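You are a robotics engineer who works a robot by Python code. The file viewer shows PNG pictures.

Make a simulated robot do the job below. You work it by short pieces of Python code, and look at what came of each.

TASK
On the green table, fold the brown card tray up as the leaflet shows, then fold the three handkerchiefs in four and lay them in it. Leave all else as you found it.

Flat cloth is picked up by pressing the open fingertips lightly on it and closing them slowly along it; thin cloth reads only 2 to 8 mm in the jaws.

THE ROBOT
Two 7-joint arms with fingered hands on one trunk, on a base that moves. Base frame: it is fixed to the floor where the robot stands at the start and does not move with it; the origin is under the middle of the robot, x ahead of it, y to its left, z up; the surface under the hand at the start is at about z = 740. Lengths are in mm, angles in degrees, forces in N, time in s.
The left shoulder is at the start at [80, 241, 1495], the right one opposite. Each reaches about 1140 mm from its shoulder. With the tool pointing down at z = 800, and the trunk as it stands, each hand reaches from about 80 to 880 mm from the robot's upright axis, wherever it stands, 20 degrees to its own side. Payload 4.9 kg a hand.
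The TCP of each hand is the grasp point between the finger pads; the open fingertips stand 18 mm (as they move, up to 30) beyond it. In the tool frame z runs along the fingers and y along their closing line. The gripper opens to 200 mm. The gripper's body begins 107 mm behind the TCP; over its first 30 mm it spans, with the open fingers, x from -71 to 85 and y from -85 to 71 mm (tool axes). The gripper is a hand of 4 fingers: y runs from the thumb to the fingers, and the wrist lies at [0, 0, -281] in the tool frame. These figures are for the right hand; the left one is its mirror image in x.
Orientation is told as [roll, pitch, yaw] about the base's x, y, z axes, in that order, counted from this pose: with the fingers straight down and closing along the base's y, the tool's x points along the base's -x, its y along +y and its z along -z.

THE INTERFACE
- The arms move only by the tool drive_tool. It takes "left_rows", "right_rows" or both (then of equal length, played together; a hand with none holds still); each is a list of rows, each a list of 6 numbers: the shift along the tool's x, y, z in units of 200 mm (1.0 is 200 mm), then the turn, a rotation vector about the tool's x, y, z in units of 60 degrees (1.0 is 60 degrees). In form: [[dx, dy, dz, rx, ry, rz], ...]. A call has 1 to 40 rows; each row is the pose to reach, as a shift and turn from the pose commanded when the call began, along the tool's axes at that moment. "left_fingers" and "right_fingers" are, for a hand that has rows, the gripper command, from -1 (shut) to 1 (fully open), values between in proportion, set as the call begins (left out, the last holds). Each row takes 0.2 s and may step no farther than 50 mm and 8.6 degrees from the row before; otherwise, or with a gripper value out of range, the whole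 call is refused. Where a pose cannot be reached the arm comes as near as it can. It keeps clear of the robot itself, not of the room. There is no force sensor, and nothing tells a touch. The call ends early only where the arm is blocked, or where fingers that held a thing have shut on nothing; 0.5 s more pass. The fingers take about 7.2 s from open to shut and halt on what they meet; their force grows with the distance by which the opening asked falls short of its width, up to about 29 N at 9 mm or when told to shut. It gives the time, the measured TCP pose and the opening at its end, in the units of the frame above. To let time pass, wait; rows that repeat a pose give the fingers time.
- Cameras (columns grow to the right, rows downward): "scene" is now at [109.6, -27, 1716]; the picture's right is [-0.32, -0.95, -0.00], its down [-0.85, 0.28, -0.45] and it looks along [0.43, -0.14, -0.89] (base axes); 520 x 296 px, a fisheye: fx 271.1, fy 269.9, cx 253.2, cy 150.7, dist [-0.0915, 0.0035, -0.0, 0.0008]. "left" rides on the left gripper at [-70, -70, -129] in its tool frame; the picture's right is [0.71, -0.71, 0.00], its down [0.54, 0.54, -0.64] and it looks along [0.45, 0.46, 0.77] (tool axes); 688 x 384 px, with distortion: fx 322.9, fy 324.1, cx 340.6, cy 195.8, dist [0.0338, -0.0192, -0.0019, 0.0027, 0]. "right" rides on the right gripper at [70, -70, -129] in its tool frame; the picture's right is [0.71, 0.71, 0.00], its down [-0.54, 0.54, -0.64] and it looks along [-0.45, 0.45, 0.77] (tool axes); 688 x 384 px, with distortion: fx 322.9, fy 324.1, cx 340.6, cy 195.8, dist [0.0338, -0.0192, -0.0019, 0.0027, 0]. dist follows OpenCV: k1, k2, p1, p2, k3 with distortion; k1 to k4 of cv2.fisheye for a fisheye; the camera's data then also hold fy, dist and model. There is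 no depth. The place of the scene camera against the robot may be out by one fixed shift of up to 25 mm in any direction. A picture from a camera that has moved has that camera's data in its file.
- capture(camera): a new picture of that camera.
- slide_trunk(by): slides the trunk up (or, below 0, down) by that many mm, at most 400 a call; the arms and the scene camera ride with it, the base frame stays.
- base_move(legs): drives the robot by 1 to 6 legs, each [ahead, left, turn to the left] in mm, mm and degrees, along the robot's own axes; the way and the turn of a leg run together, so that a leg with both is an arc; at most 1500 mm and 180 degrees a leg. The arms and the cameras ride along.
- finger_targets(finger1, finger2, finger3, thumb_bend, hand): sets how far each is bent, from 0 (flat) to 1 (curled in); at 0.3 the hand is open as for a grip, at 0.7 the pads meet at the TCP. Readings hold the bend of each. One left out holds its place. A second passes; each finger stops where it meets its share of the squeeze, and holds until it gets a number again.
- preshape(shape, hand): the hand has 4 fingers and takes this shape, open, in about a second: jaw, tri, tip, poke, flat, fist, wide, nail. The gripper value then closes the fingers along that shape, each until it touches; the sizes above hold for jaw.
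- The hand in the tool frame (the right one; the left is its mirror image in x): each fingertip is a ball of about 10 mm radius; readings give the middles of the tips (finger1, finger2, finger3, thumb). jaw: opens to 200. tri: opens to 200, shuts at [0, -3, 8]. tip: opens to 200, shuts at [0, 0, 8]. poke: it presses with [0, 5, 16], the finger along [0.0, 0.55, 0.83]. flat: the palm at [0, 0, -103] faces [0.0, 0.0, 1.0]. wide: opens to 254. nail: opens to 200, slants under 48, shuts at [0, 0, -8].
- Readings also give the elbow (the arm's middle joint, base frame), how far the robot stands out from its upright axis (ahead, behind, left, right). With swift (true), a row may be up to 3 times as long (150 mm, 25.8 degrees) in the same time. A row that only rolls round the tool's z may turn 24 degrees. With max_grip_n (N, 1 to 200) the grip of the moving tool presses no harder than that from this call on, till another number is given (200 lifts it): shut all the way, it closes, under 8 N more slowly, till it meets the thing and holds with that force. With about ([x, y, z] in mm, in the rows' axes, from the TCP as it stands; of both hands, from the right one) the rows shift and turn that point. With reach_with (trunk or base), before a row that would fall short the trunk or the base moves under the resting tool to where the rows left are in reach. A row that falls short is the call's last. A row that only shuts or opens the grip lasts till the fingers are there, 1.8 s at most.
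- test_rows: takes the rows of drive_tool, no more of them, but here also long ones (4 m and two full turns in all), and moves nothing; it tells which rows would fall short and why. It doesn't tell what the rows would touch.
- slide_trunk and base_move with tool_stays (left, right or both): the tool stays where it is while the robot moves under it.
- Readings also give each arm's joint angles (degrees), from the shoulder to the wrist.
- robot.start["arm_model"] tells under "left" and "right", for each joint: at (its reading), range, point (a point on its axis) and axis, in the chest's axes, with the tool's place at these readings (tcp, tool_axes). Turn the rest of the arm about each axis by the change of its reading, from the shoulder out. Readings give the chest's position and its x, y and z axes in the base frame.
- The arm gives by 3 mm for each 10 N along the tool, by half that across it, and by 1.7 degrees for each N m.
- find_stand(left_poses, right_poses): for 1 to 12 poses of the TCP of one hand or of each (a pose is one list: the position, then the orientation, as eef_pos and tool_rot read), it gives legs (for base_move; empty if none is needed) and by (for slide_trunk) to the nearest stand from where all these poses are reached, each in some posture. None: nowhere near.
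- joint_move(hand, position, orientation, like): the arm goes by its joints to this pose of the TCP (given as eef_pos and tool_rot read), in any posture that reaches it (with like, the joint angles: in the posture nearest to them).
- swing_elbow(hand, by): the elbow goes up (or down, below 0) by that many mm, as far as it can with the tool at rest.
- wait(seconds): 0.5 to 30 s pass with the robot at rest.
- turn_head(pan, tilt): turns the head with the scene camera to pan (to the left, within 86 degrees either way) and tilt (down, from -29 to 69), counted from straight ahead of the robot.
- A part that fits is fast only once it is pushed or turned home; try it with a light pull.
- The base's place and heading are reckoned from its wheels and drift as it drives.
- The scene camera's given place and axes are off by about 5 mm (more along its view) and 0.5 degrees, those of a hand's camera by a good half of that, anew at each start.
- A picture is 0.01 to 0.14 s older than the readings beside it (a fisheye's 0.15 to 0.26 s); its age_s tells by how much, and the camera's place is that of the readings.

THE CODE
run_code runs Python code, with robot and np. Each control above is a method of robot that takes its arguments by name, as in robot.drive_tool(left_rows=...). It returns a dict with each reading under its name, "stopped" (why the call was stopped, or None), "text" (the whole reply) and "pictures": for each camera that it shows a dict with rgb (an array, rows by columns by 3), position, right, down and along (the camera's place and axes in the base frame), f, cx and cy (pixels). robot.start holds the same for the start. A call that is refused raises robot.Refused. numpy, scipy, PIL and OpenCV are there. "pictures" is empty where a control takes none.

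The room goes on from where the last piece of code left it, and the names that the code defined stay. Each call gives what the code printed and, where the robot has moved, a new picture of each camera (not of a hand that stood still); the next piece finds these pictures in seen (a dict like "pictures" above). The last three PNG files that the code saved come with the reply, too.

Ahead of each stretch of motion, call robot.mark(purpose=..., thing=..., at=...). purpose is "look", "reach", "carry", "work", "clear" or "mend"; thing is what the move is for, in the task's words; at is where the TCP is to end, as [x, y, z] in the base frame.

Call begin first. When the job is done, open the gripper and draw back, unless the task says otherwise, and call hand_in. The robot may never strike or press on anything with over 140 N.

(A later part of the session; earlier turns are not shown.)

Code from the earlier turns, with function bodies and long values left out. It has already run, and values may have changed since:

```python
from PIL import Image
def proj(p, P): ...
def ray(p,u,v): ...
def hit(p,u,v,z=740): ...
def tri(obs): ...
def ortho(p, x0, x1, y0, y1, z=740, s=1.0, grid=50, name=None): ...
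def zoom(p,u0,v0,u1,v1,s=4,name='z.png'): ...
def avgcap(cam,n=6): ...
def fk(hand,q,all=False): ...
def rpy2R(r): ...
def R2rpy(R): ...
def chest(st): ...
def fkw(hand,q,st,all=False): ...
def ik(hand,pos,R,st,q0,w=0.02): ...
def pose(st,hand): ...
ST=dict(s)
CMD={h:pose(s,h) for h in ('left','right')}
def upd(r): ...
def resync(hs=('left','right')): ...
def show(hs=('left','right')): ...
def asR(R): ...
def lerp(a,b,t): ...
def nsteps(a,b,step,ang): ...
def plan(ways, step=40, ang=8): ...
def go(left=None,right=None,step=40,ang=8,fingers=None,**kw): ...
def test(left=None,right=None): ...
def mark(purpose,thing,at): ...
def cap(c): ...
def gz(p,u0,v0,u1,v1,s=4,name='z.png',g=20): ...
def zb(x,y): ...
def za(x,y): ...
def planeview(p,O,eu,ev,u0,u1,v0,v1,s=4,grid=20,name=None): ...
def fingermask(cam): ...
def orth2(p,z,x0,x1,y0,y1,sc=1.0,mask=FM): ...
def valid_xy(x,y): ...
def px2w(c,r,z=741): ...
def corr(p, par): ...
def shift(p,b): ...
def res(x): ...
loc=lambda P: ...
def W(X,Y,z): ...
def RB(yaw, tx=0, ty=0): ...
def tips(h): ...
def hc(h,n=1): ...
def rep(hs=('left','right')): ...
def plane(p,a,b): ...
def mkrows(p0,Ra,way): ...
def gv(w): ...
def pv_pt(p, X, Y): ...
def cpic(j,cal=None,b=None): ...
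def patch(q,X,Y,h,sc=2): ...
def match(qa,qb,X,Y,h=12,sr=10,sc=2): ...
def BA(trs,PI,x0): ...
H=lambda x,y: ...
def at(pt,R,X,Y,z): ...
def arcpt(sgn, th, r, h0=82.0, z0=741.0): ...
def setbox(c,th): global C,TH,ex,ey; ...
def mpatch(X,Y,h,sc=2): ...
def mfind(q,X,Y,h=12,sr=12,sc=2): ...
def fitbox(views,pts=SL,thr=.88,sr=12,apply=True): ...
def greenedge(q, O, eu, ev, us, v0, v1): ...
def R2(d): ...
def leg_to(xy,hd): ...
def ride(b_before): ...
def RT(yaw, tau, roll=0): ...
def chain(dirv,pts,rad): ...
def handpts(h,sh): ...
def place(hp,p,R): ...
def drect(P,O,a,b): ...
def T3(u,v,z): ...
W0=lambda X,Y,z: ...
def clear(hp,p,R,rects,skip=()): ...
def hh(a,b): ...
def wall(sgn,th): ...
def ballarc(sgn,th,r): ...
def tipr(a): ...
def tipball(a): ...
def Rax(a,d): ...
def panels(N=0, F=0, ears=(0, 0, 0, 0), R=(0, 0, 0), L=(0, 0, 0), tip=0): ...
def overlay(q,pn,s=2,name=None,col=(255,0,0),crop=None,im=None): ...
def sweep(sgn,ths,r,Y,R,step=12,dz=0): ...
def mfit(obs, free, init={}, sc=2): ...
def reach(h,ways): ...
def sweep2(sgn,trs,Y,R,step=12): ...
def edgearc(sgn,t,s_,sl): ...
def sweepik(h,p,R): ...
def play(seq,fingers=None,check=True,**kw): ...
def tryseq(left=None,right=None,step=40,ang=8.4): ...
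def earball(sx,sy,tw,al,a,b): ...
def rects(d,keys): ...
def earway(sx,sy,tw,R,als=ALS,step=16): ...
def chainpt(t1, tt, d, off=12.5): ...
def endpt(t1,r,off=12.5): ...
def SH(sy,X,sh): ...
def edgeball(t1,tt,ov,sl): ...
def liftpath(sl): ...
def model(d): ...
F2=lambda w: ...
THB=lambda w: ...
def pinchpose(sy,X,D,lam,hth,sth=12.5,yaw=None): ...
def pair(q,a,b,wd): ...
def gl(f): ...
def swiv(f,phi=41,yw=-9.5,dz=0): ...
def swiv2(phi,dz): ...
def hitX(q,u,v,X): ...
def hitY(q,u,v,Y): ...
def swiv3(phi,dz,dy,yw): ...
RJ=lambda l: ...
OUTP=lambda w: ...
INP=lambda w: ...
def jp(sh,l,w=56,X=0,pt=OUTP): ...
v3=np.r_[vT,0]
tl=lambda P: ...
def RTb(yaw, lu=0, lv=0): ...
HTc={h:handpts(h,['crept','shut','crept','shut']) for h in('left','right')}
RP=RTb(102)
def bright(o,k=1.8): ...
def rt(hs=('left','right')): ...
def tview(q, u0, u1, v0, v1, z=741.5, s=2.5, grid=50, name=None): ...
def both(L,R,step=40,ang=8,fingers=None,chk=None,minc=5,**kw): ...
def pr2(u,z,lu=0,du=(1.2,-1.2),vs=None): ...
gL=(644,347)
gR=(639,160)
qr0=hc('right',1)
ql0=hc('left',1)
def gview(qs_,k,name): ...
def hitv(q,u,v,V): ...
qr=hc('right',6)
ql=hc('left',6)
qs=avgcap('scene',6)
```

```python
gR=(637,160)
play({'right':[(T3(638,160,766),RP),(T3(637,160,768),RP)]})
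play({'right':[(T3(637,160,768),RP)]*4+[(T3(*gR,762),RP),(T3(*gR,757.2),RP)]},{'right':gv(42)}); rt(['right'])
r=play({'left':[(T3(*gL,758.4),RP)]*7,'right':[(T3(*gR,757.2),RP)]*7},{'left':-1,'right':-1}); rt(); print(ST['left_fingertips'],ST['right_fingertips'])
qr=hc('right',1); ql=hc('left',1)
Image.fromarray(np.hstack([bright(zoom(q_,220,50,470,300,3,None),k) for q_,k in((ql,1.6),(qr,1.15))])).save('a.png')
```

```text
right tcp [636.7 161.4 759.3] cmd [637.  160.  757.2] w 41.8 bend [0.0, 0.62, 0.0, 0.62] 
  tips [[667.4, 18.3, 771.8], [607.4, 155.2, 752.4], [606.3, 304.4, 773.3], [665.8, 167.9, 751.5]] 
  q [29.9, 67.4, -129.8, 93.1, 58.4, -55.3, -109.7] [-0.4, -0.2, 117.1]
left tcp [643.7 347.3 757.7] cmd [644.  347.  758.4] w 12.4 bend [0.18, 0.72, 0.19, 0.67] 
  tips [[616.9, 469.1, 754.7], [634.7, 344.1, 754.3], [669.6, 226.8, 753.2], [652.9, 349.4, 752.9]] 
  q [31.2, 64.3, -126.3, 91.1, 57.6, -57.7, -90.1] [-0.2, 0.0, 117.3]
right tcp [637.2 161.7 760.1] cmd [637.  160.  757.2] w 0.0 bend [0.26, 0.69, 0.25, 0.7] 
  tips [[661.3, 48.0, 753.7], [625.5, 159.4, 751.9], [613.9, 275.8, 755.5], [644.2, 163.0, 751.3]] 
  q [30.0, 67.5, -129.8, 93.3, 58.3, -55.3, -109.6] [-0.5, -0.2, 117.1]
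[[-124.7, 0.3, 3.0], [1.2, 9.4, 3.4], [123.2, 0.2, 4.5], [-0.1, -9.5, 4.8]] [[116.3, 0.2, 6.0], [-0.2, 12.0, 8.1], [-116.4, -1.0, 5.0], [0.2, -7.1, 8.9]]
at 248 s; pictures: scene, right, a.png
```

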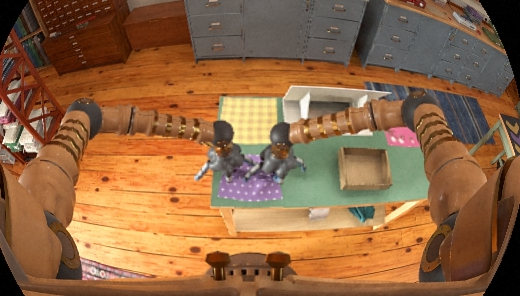

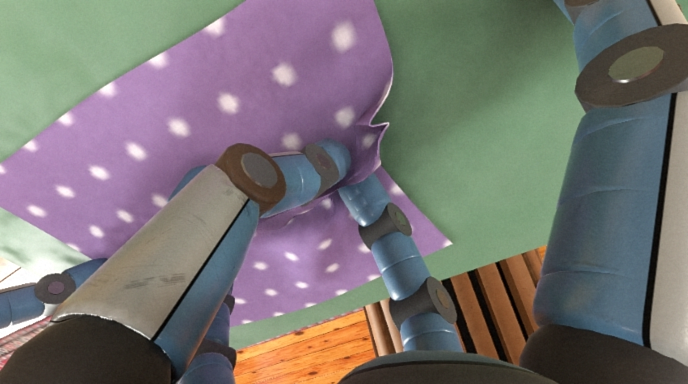

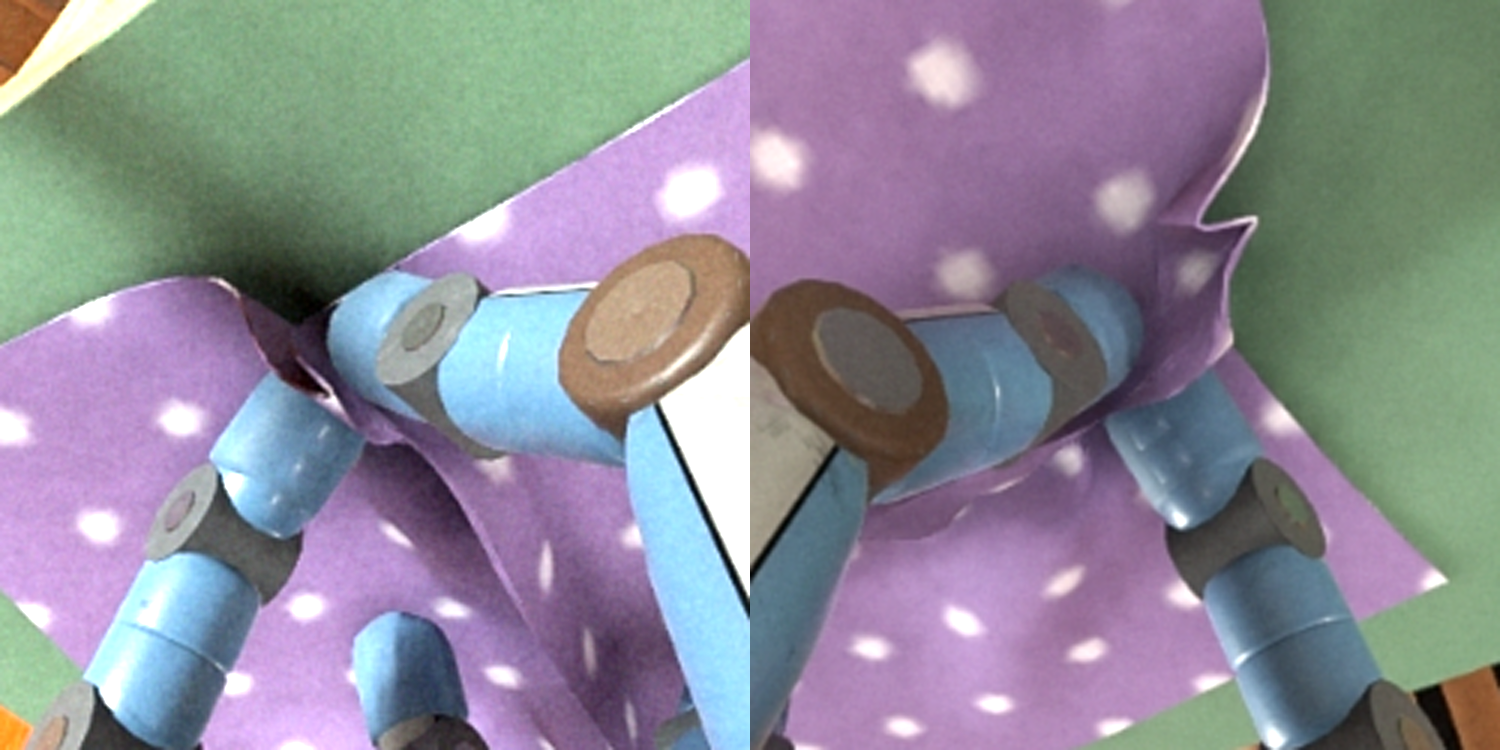

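```python
VS=(346.5,161)
pts=[(641,766,6),(642,790,12),(648,815,13)]
mark('work','purple handkerchief',T3(648,161,815))
both([pr2(u,z,du=(2,-2),vs=VS)[0]+(s_,) for u,z,s_ in pts],[pr2(u,z,du=(2,-2),vs=VS)[1]+(s_,) for u,z,s_ in pts],chk=HTc); rt()
def look3(k=(1.4,1.1),box=(190,110,330,220)):
    global qr,ql,qs
    qr=hc('right',1); ql=hc('left',1); qs=avgcap('scene',2)
    Image.fromarray(bright(zoom(ql,0,0,688,384,2,None),k[0])).save('a.png'); Image.fromarray(bright(zoom(qr,0,0,688,384,2,None),k[1])).save('b.png'); zoom(qs,*box,6,'c.png')
look3()
```

```text
rows 7 hand gap 15.0 leaflet gap [np.float64(266.7), np.float64(109.3)]
left tcp [649.7 347.4 814.9] cmd [650.  346.5 815. ] w 12.2 bend [0.18, 0.72, 0.19, 0.67] 
  tips [[622.9, 469.2, 811.9], [640.8, 344.2, 811.5], [675.7, 227.0, 810.4], [659.0, 349.5, 810.1]] 
  q [32.6, 69.1, -124.4, 98.0, 60.1, -61.1, -88.5] [-0.2, 0.0, 117.3]
right tcp [645.6 161.2 814.1] cmd [646. 161. 815.] w 0.0 bend [0.26, 0.69, 0.26, 0.7] 
  tips [[669.8, 47.4, 807.7], [633.9, 158.9, 805.9], [622.0, 275.0, 808.5], [652.7, 162.5, 805.2]] 
  q [31.4, 71.9, -127.3, 99.2, 61.0, -58.8, -109.0] [-0.4, -0.2, 117.1]
at 251 s; pictures: scene, right, left, a.png, b.png, c.png
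```

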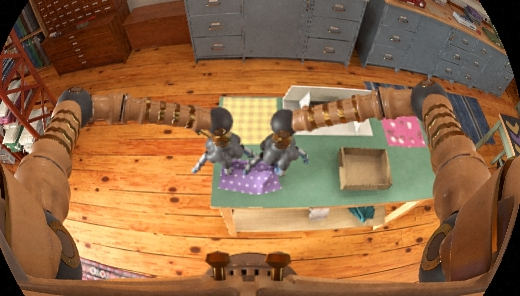

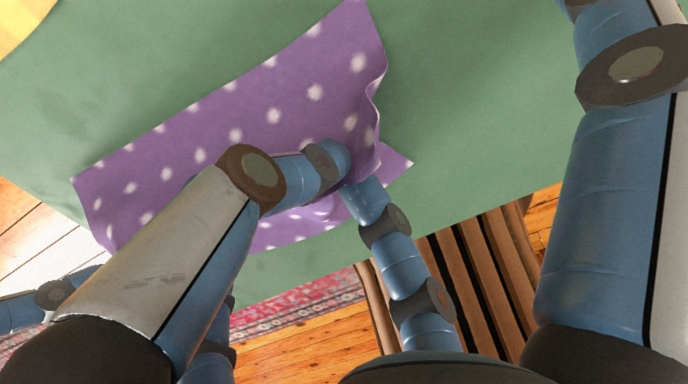

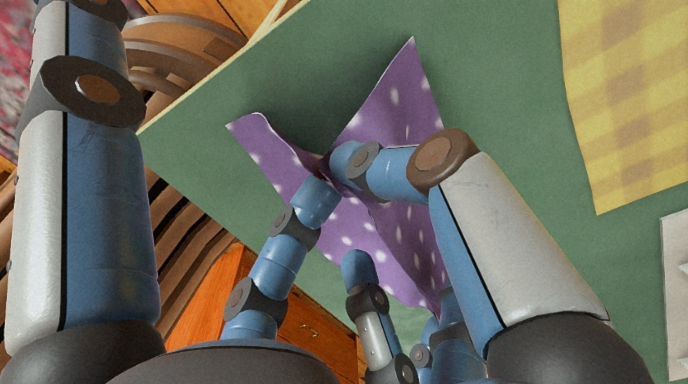

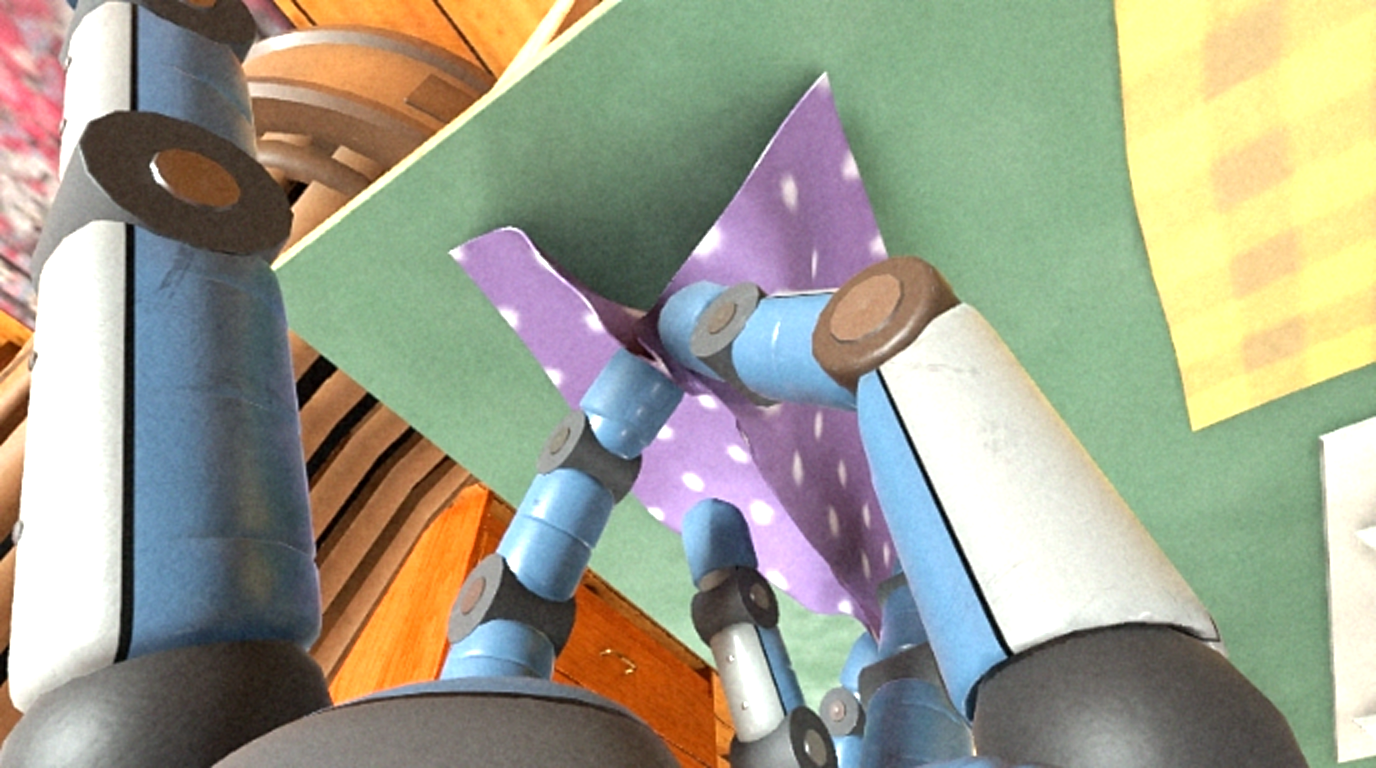

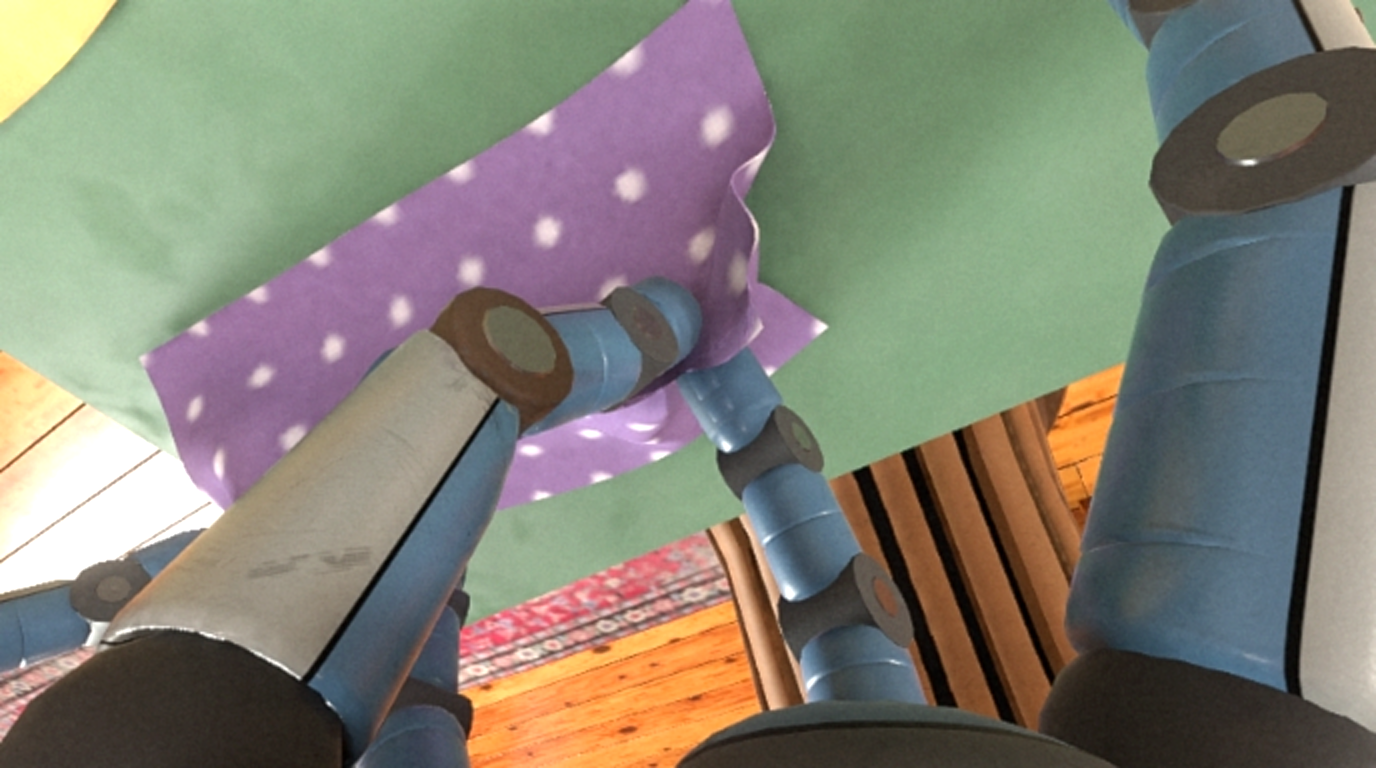

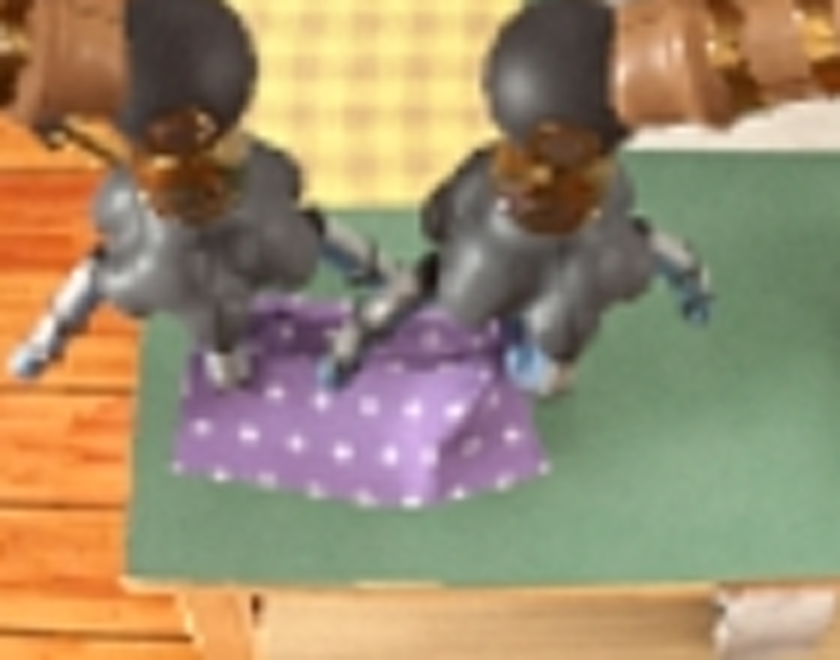

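```python
VS=(348,159.5)
pts=[(668,845,16),(705,866,18)]
mark('work','purple handkerchief',T3(705,160,866))
both([pr2(u,z,du=(2,-2),vs=VS)[0]+(s_,) for u,z,s_ in pts],[pr2(u,z,du=(2,-2),vs=VS)[1]+(s_,) for u,z,s_ in pts],chk=HTc); rt(); look3()
```

```text
rows 6 hand gap 15.3 leaflet gap [np.float64(209.8), np.float64(42.9)]
left tcp [706.1 348.2 865.7] cmd [707. 348. 866.] w 12.2 bend [0.18, 0.72, 0.19, 0.67] 
  tips [[679.2, 469.9, 862.7], [697.2, 345.0, 862.3], [732.3, 227.8, 861.2], [715.4, 350.3, 860.9]] 
  q [31.7, 73.1, -118.8, 95.6, 67.5, -63.8, -94.6] [0.0, 0.0, 117.4]
right tcp [702.9 159.7 865.6] cmd [703.  159.5 866. ] w 0.0 bend [0.26, 0.69, 0.26, 0.7] 
  tips [[727.2, 46.0, 859.2], [691.2, 157.4, 857.5], [679.0, 273.4, 860.0], [709.9, 161.0, 856.7]] 
  q [30.4, 76.9, -122.7, 96.9, 69.5, -60.3, -115.4] [-0.2, -0.2, 117.2]
at 254 s; pictures: scene, right, left, a.png, b.png, c.png
```

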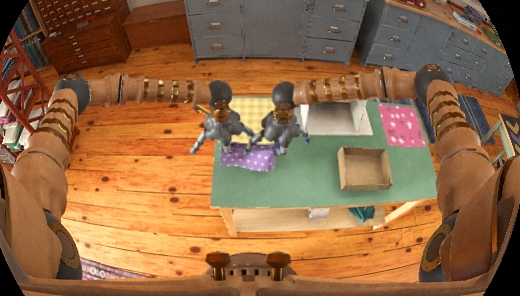

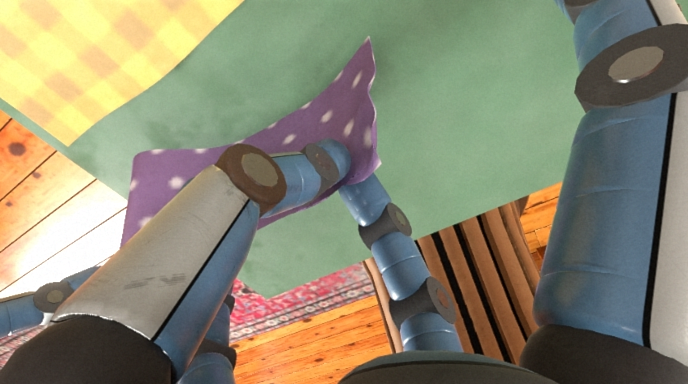

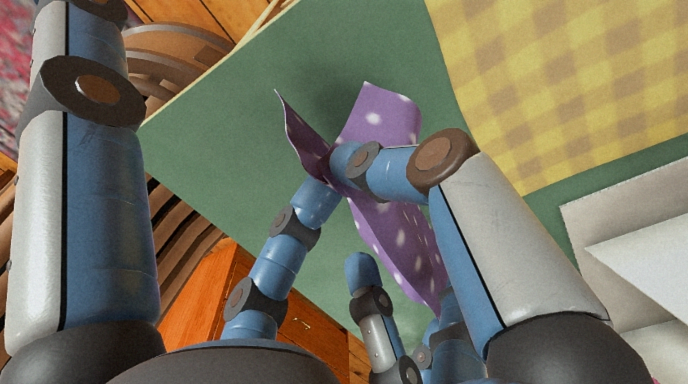

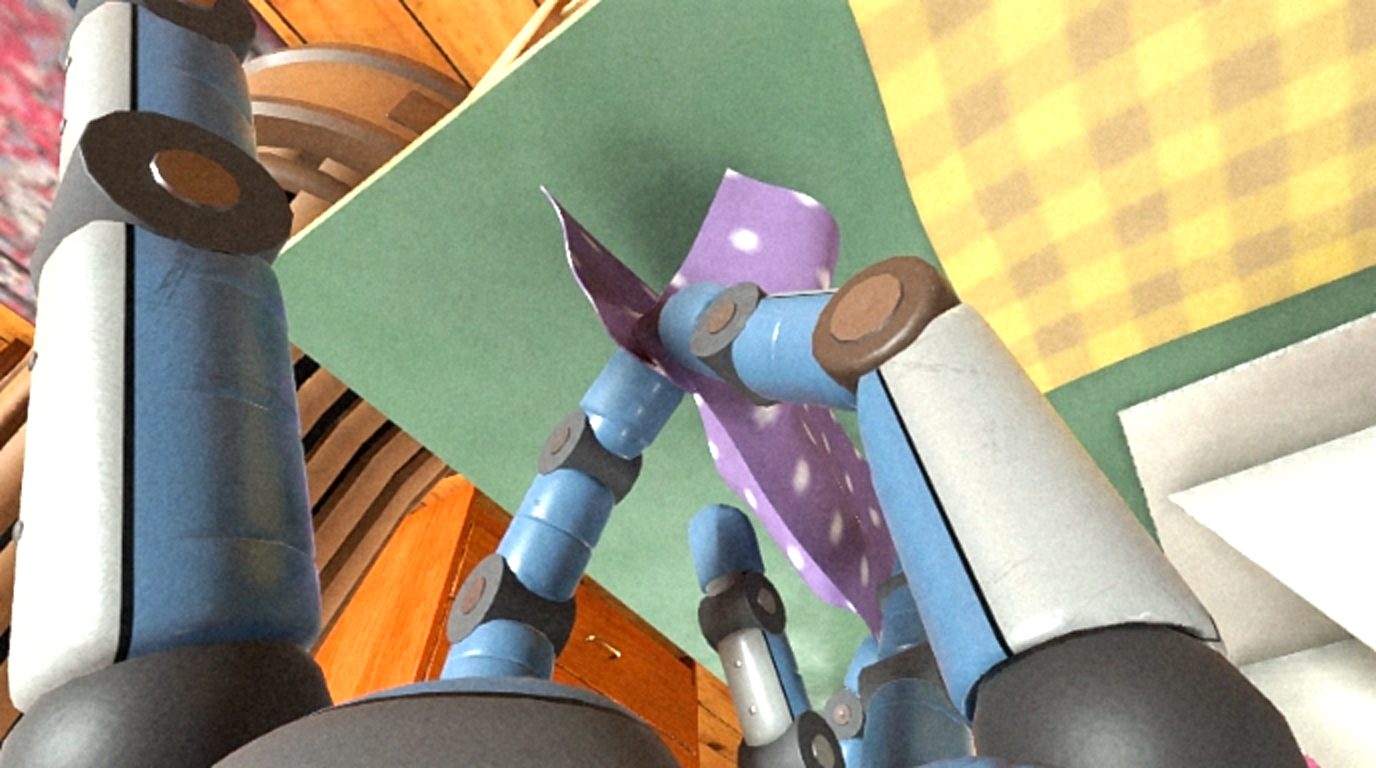

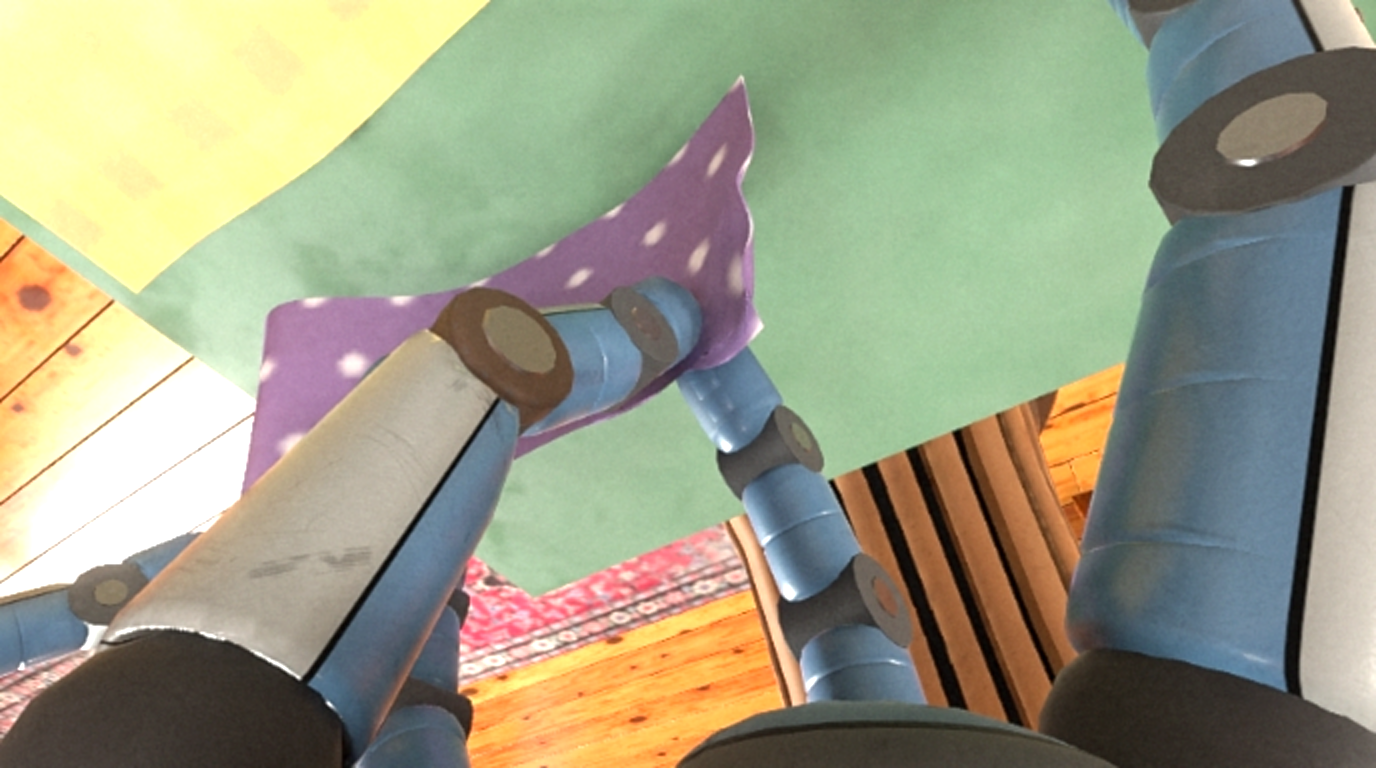

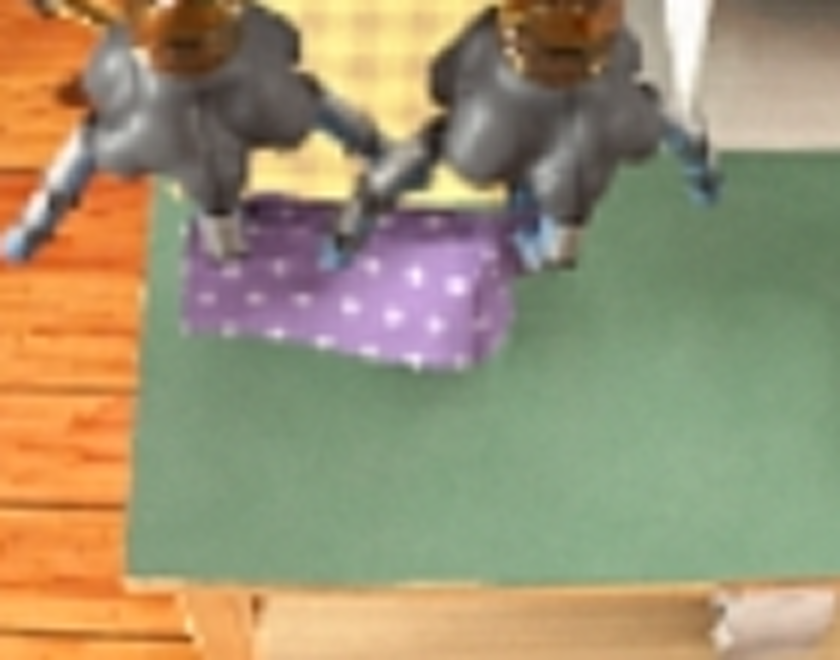

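```python
LAY=[(697,850,10),(682,840,18),(657,836,24),(630,828,28),(600,808,33),(575,788,37),(548,771,40)]
f_=lambda L_,i:[pr2(u,z,l,du=(2,-2),vs=VS)[i]+(14,) for u,z,l in L_]
print(tryseq(left=f_(LAY,0),right=f_(LAY,1)))
mark('work','purple handkerchief',f_(LAY,1)[-1][0])
both(f_(LAY[:4],0),f_(LAY[:4],1),chk=HTc); rt(); look3()
```

```text
right hand would fall short: row 17, 18 (row 17: joint 3 at its end (1 is at the shoulder); short by 13.0 mm and 1.0 degrees; another posture of the arm reaches the last pose; with reach_with the robot looks for a place from which the rows are in rea
rows 9 hand gap 11.0 leaflet gap [np.float64(218.4), np.float64(59.9)]
left tcp [627.5 347.5 826.9] cmd [628.3 347.2 827.1] w 12.2 bend [0.18, 0.72, 0.19, 0.67] 
  tips [[602.7, 469.7, 824.5], [622.6, 345.1, 819.9], [654.9, 227.4, 822.4], [637.9, 349.8, 827.1]] 
  q [31.8, 65.5, -134.2, 111.9, 19.1, -77.0, -58.6] [-28.1, -0.2, 117.0]
right tcp [623.9 158.6 825.7] cmd [624.3 158.7 827.1] w 0.0 bend [0.26, 0.69, 0.26, 0.7] 
  tips [[650.6, 45.4, 820.1], [617.3, 157.4, 812.9], [603.1, 273.0, 820.9], [634.2, 160.6, 821.2]] 
  q [43.4, 64.6, -136.5, 115.2, 11.5, -65.6, -84.8] [-28.1, -0.1, 117.0]
at 262 s; pictures: scene, right, left, a.png, b.png, c.png
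```

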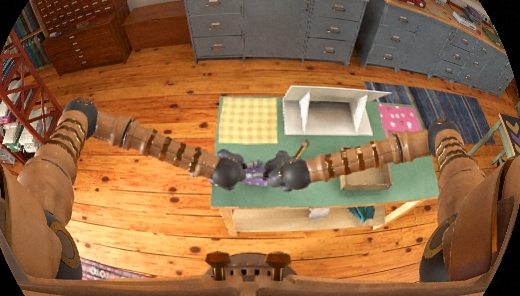

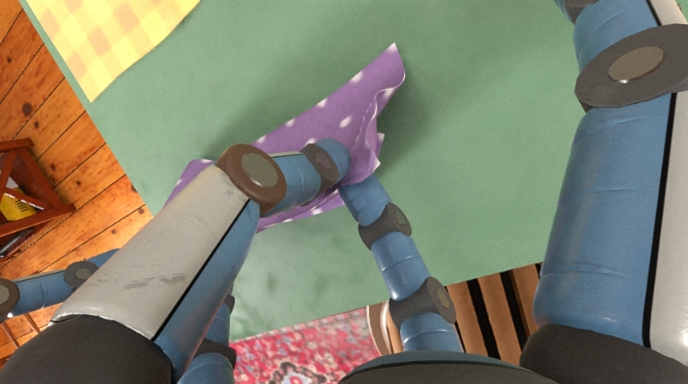

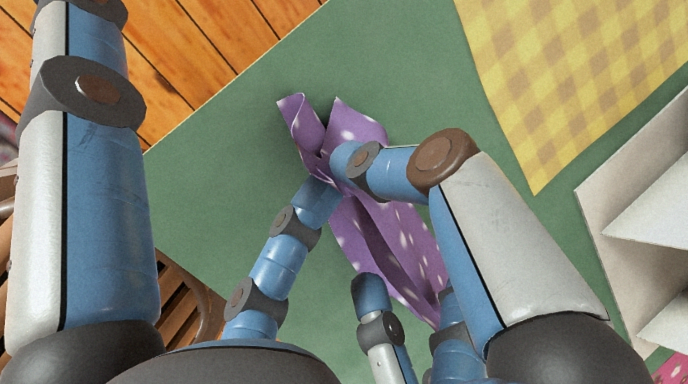

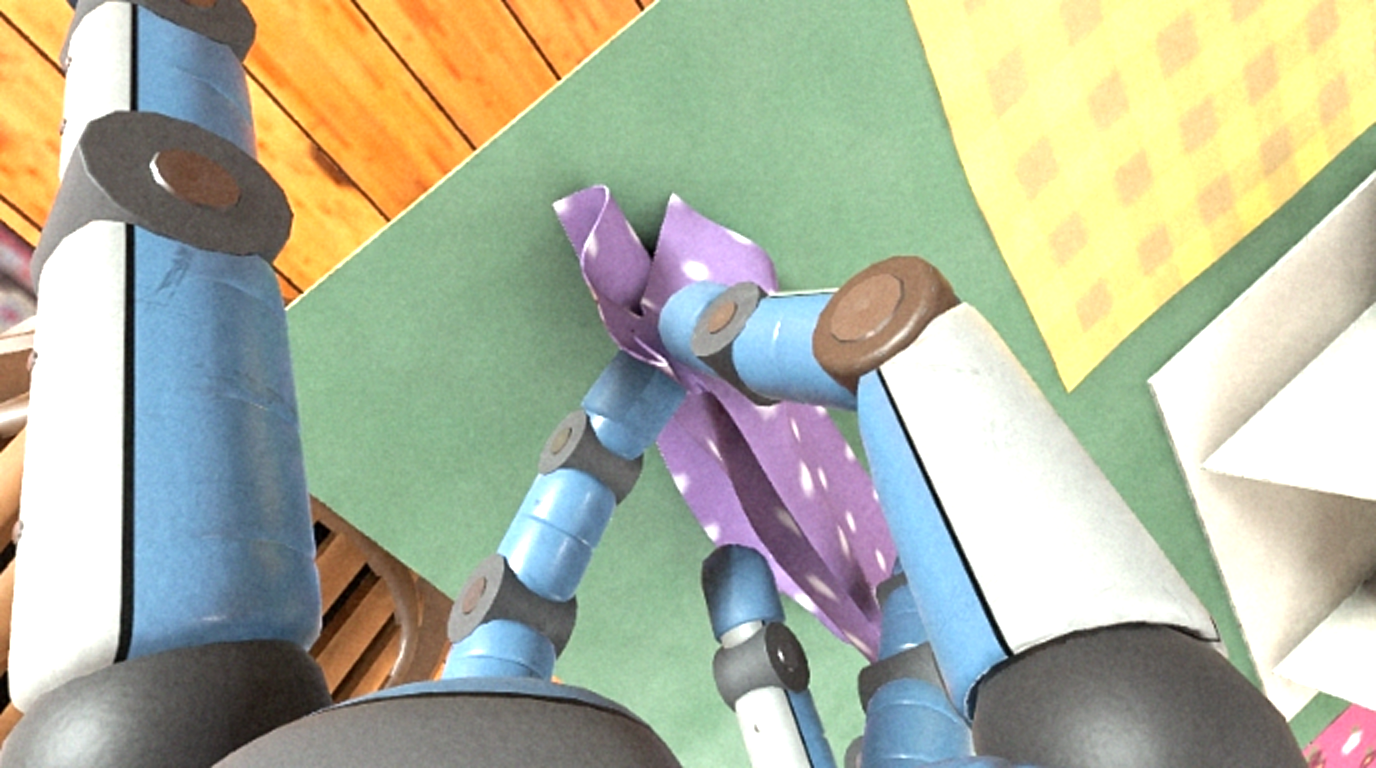

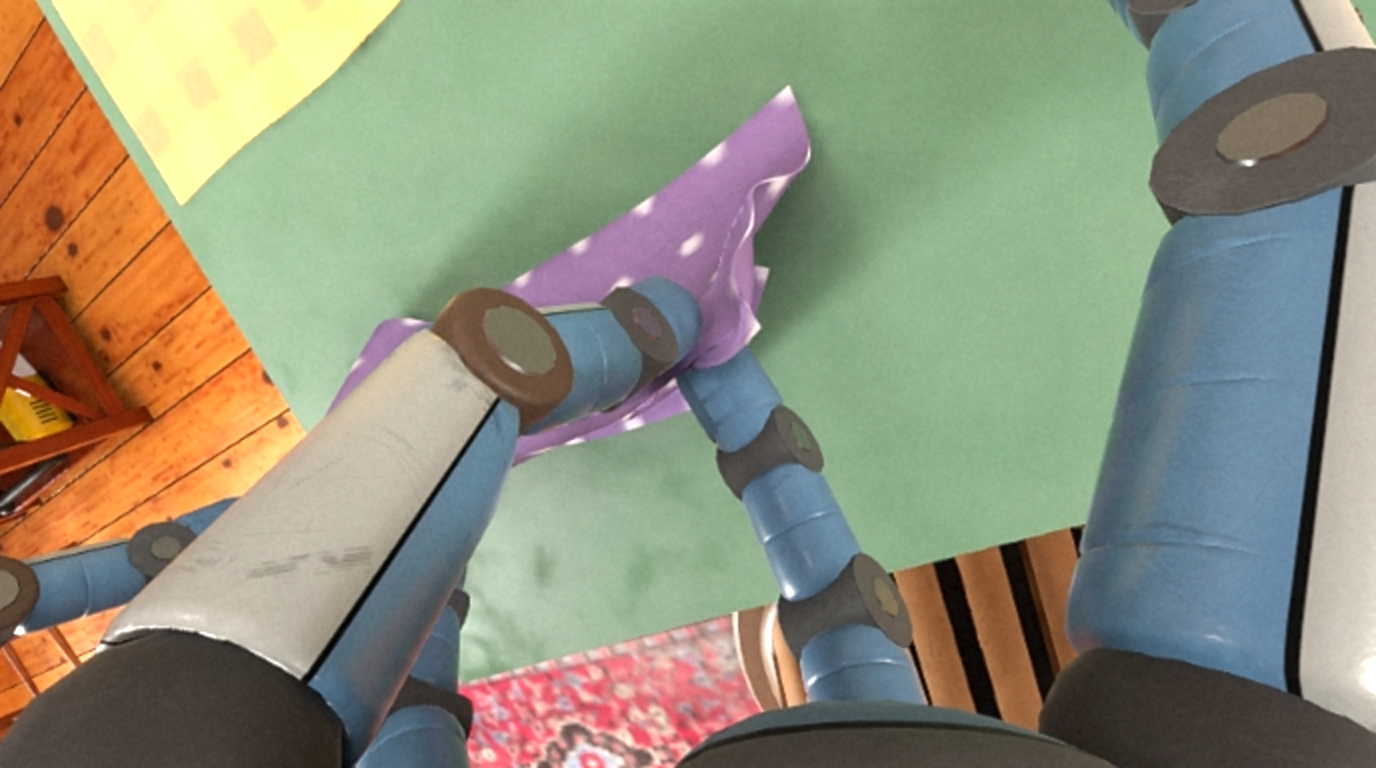

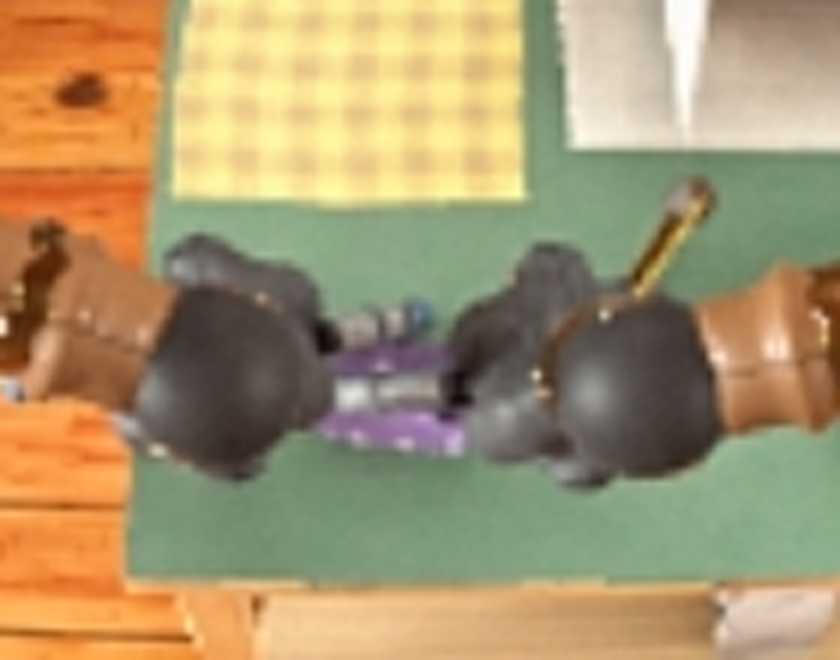

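```python
UP=[(640,850,34),(690,860,42),(735,858,48)]
LAY=[(715,840,48),(680,824,48),(645,800,46),(603,772,43)]
print(tryseq(left=f_(UP+LAY,0),right=f_(UP+LAY,1)))
mark('mend','purple handkerchief',f_(UP,1)[-1][0])
both(f_(UP,0),f_(UP,1),chk=HTc,minc=2); rt(); look3()
```

```text
every row is in reach
rows 10 hand gap 2.2 leaflet gap [np.float64(209.3), np.float64(147.5)]
left tcp [730.7 347.1 855.3] cmd [731.2 346.8 855.4] w 12.2 bend [0.18, 0.72, 0.19, 0.67] 
  tips [[706.4, 469.4, 852.6], [728.5, 345.1, 847.0], [759.8, 227.3, 852.6], [740.4, 349.3, 859.1]] 
  q [26.1, 65.8, -134.3, 104.1, 4.7, -83.2, -52.7] [-48.0, 0.2, 117.2]
right tcp [726.2 158.3 855.2] cmd [727.2 158.3 855.4] w 0.0 bend [0.26, 0.69, 0.26, 0.7] 
  tips [[754.6, 45.4, 851.2], [724.2, 158.0, 840.9], [706.9, 272.9, 851.4], [737.4, 160.4, 854.5]] 
  q [45.7, 62.1, -135.5, 109.1, -11.2, -62.8, -78.6] [-48.0, 0.1, 117.0]
at 269 s; pictures: scene, right, left, a.png, b.png, c.png
```

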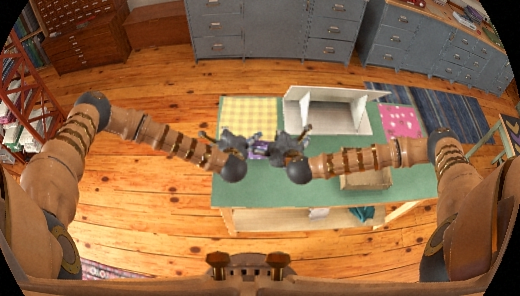

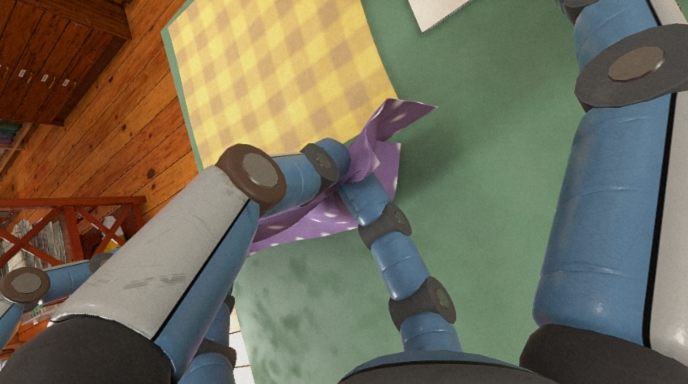

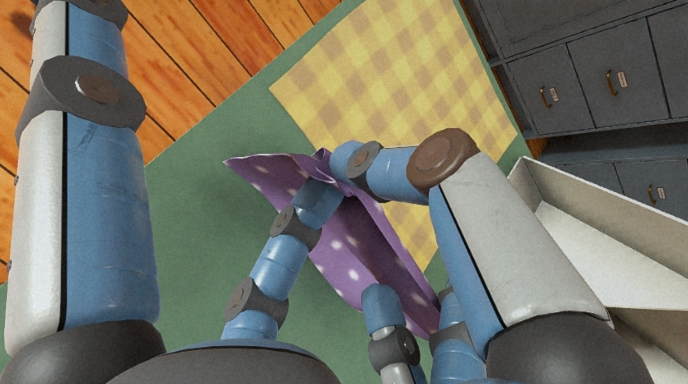

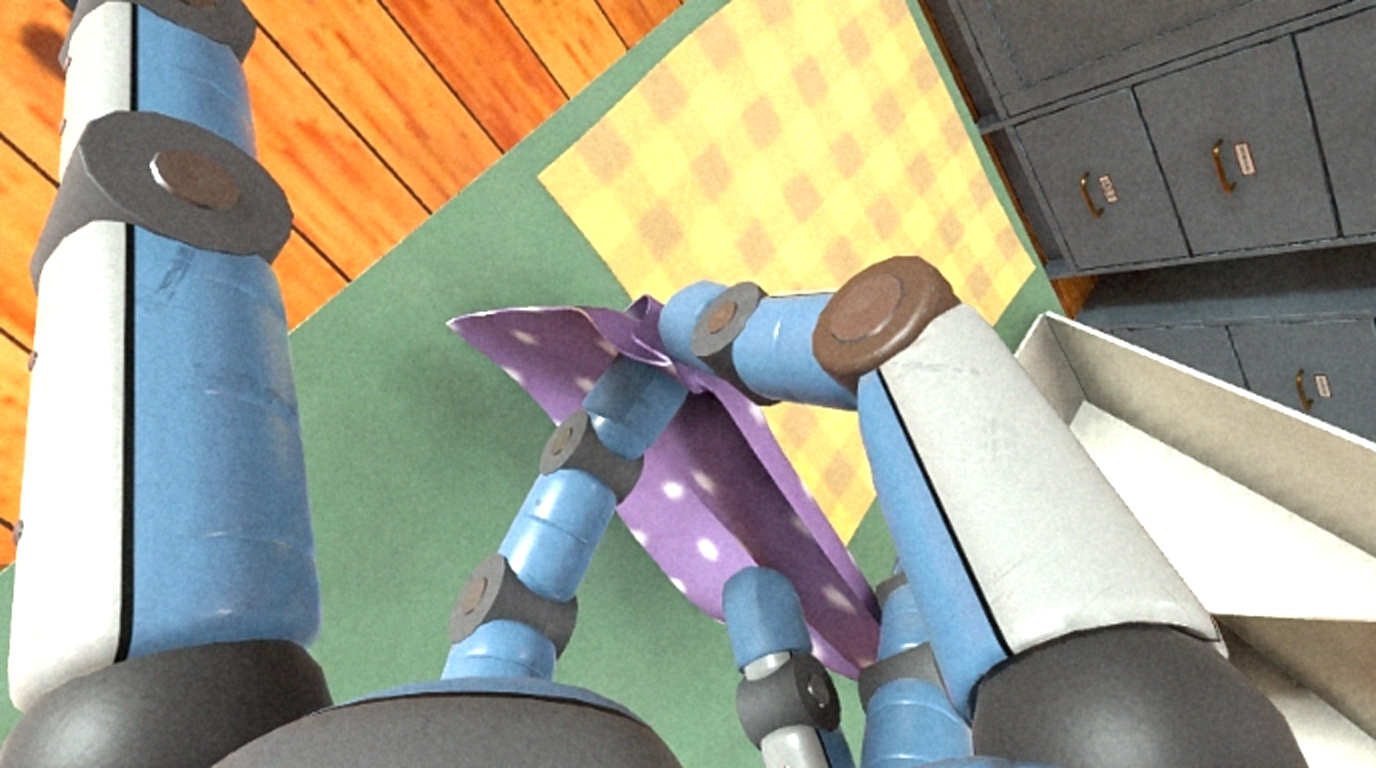

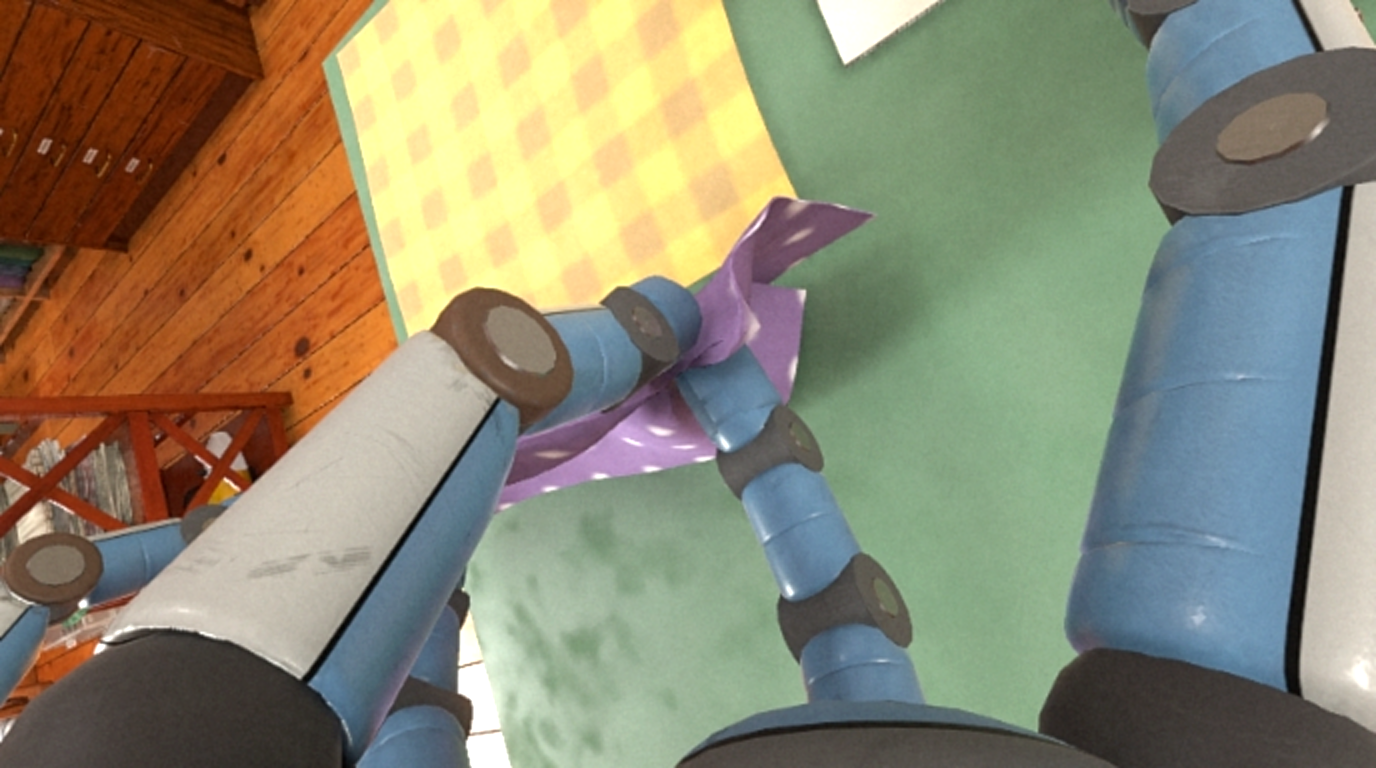

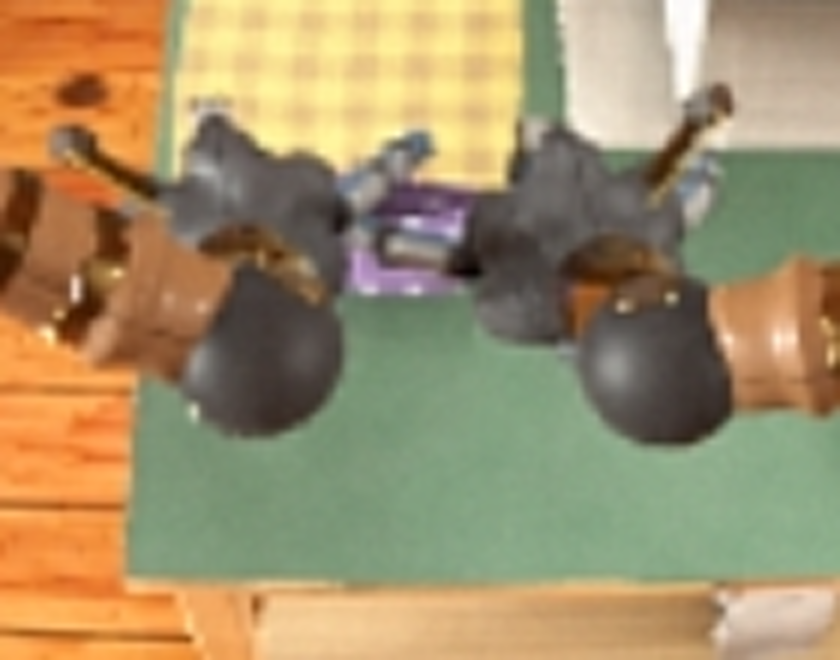

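```python
def curve3(qa,pa,qb,cb,s=2):
    cb=np.array(cb,float); B_=np.vstack([np.linspace(a,b,40) for a,b in zip(cb[:-1],cb[1:])])
    for p in pa:
        best=min((tri([(qa,p[0]/s,p[1]/s),(qb,b[0]/s,b[1]/s)]) for b in B_),key=lambda x:x[1][0]); print(p,tl(best[0]),round(best[1][0],1))
curve3(ql,[(617,512),(640,540),(680,588),(720,620),(820,660),(857,678)],qr,[(805,290),(798,370),(790,400),(712,459),(650,471),(600,480),(550,490),(497,512)])
def sph(q,u,v,P,r):
    d_=ray(q,u,v); o=q['position']-P; b=o@d_; D=b*b-o@o+r*r
    return tl(q['position']+d_*(-b+np.sqrt(max(D,0))))
print('near-left corner',sph(ql,447/2,322/2,T3(734,347,853),100),'near-right',sph(qr,805/2,290/2,T3(731,159,848),100),'far-right',sph(qr,873/2,214/2,T3(731,159,848),100))
print('yellow',[tl(hit(ql,u/2,v/2,741.5)) for u,v in((538,176),(1036,265),(848,545))],[tl(hit(qr,u/2,v/2,741.5)) for u,v in((336,53),(797,197))])
tview(ql,760,1080,110,430,s=2.2,name='a.png'); tview(qr,760,1080,110,430,s=2.2,name='b.png');
```

```text
(617, 512) [714.4 275.9 747.7] 0.0
(640, 540) [712.2 261.  752.2] 0.0
(680, 588) [708.6 235.  760. ] 0.0
(720, 620) [714.7 191.2 741.1] 0.0
(820, 660) [728.8 157.  774.3] 0.0
(857, 678) [731.5 148.8 790. ] 0.1
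near-left corner [716.1 381.2 760.8] near-right [753.9 154.7 750.8] far-right [764.4 119.8 762.3]
yellow [array([787.4, 397.2, 741.5]), array([1040.4,  145.6,  741.5]), array([794.3, 148.3, 741.5])] [array([1033.7,  391.1,  741.5]), array([792.1, 147.3, 741.5])]
at 269 s; pictures: a.png, b.png
```

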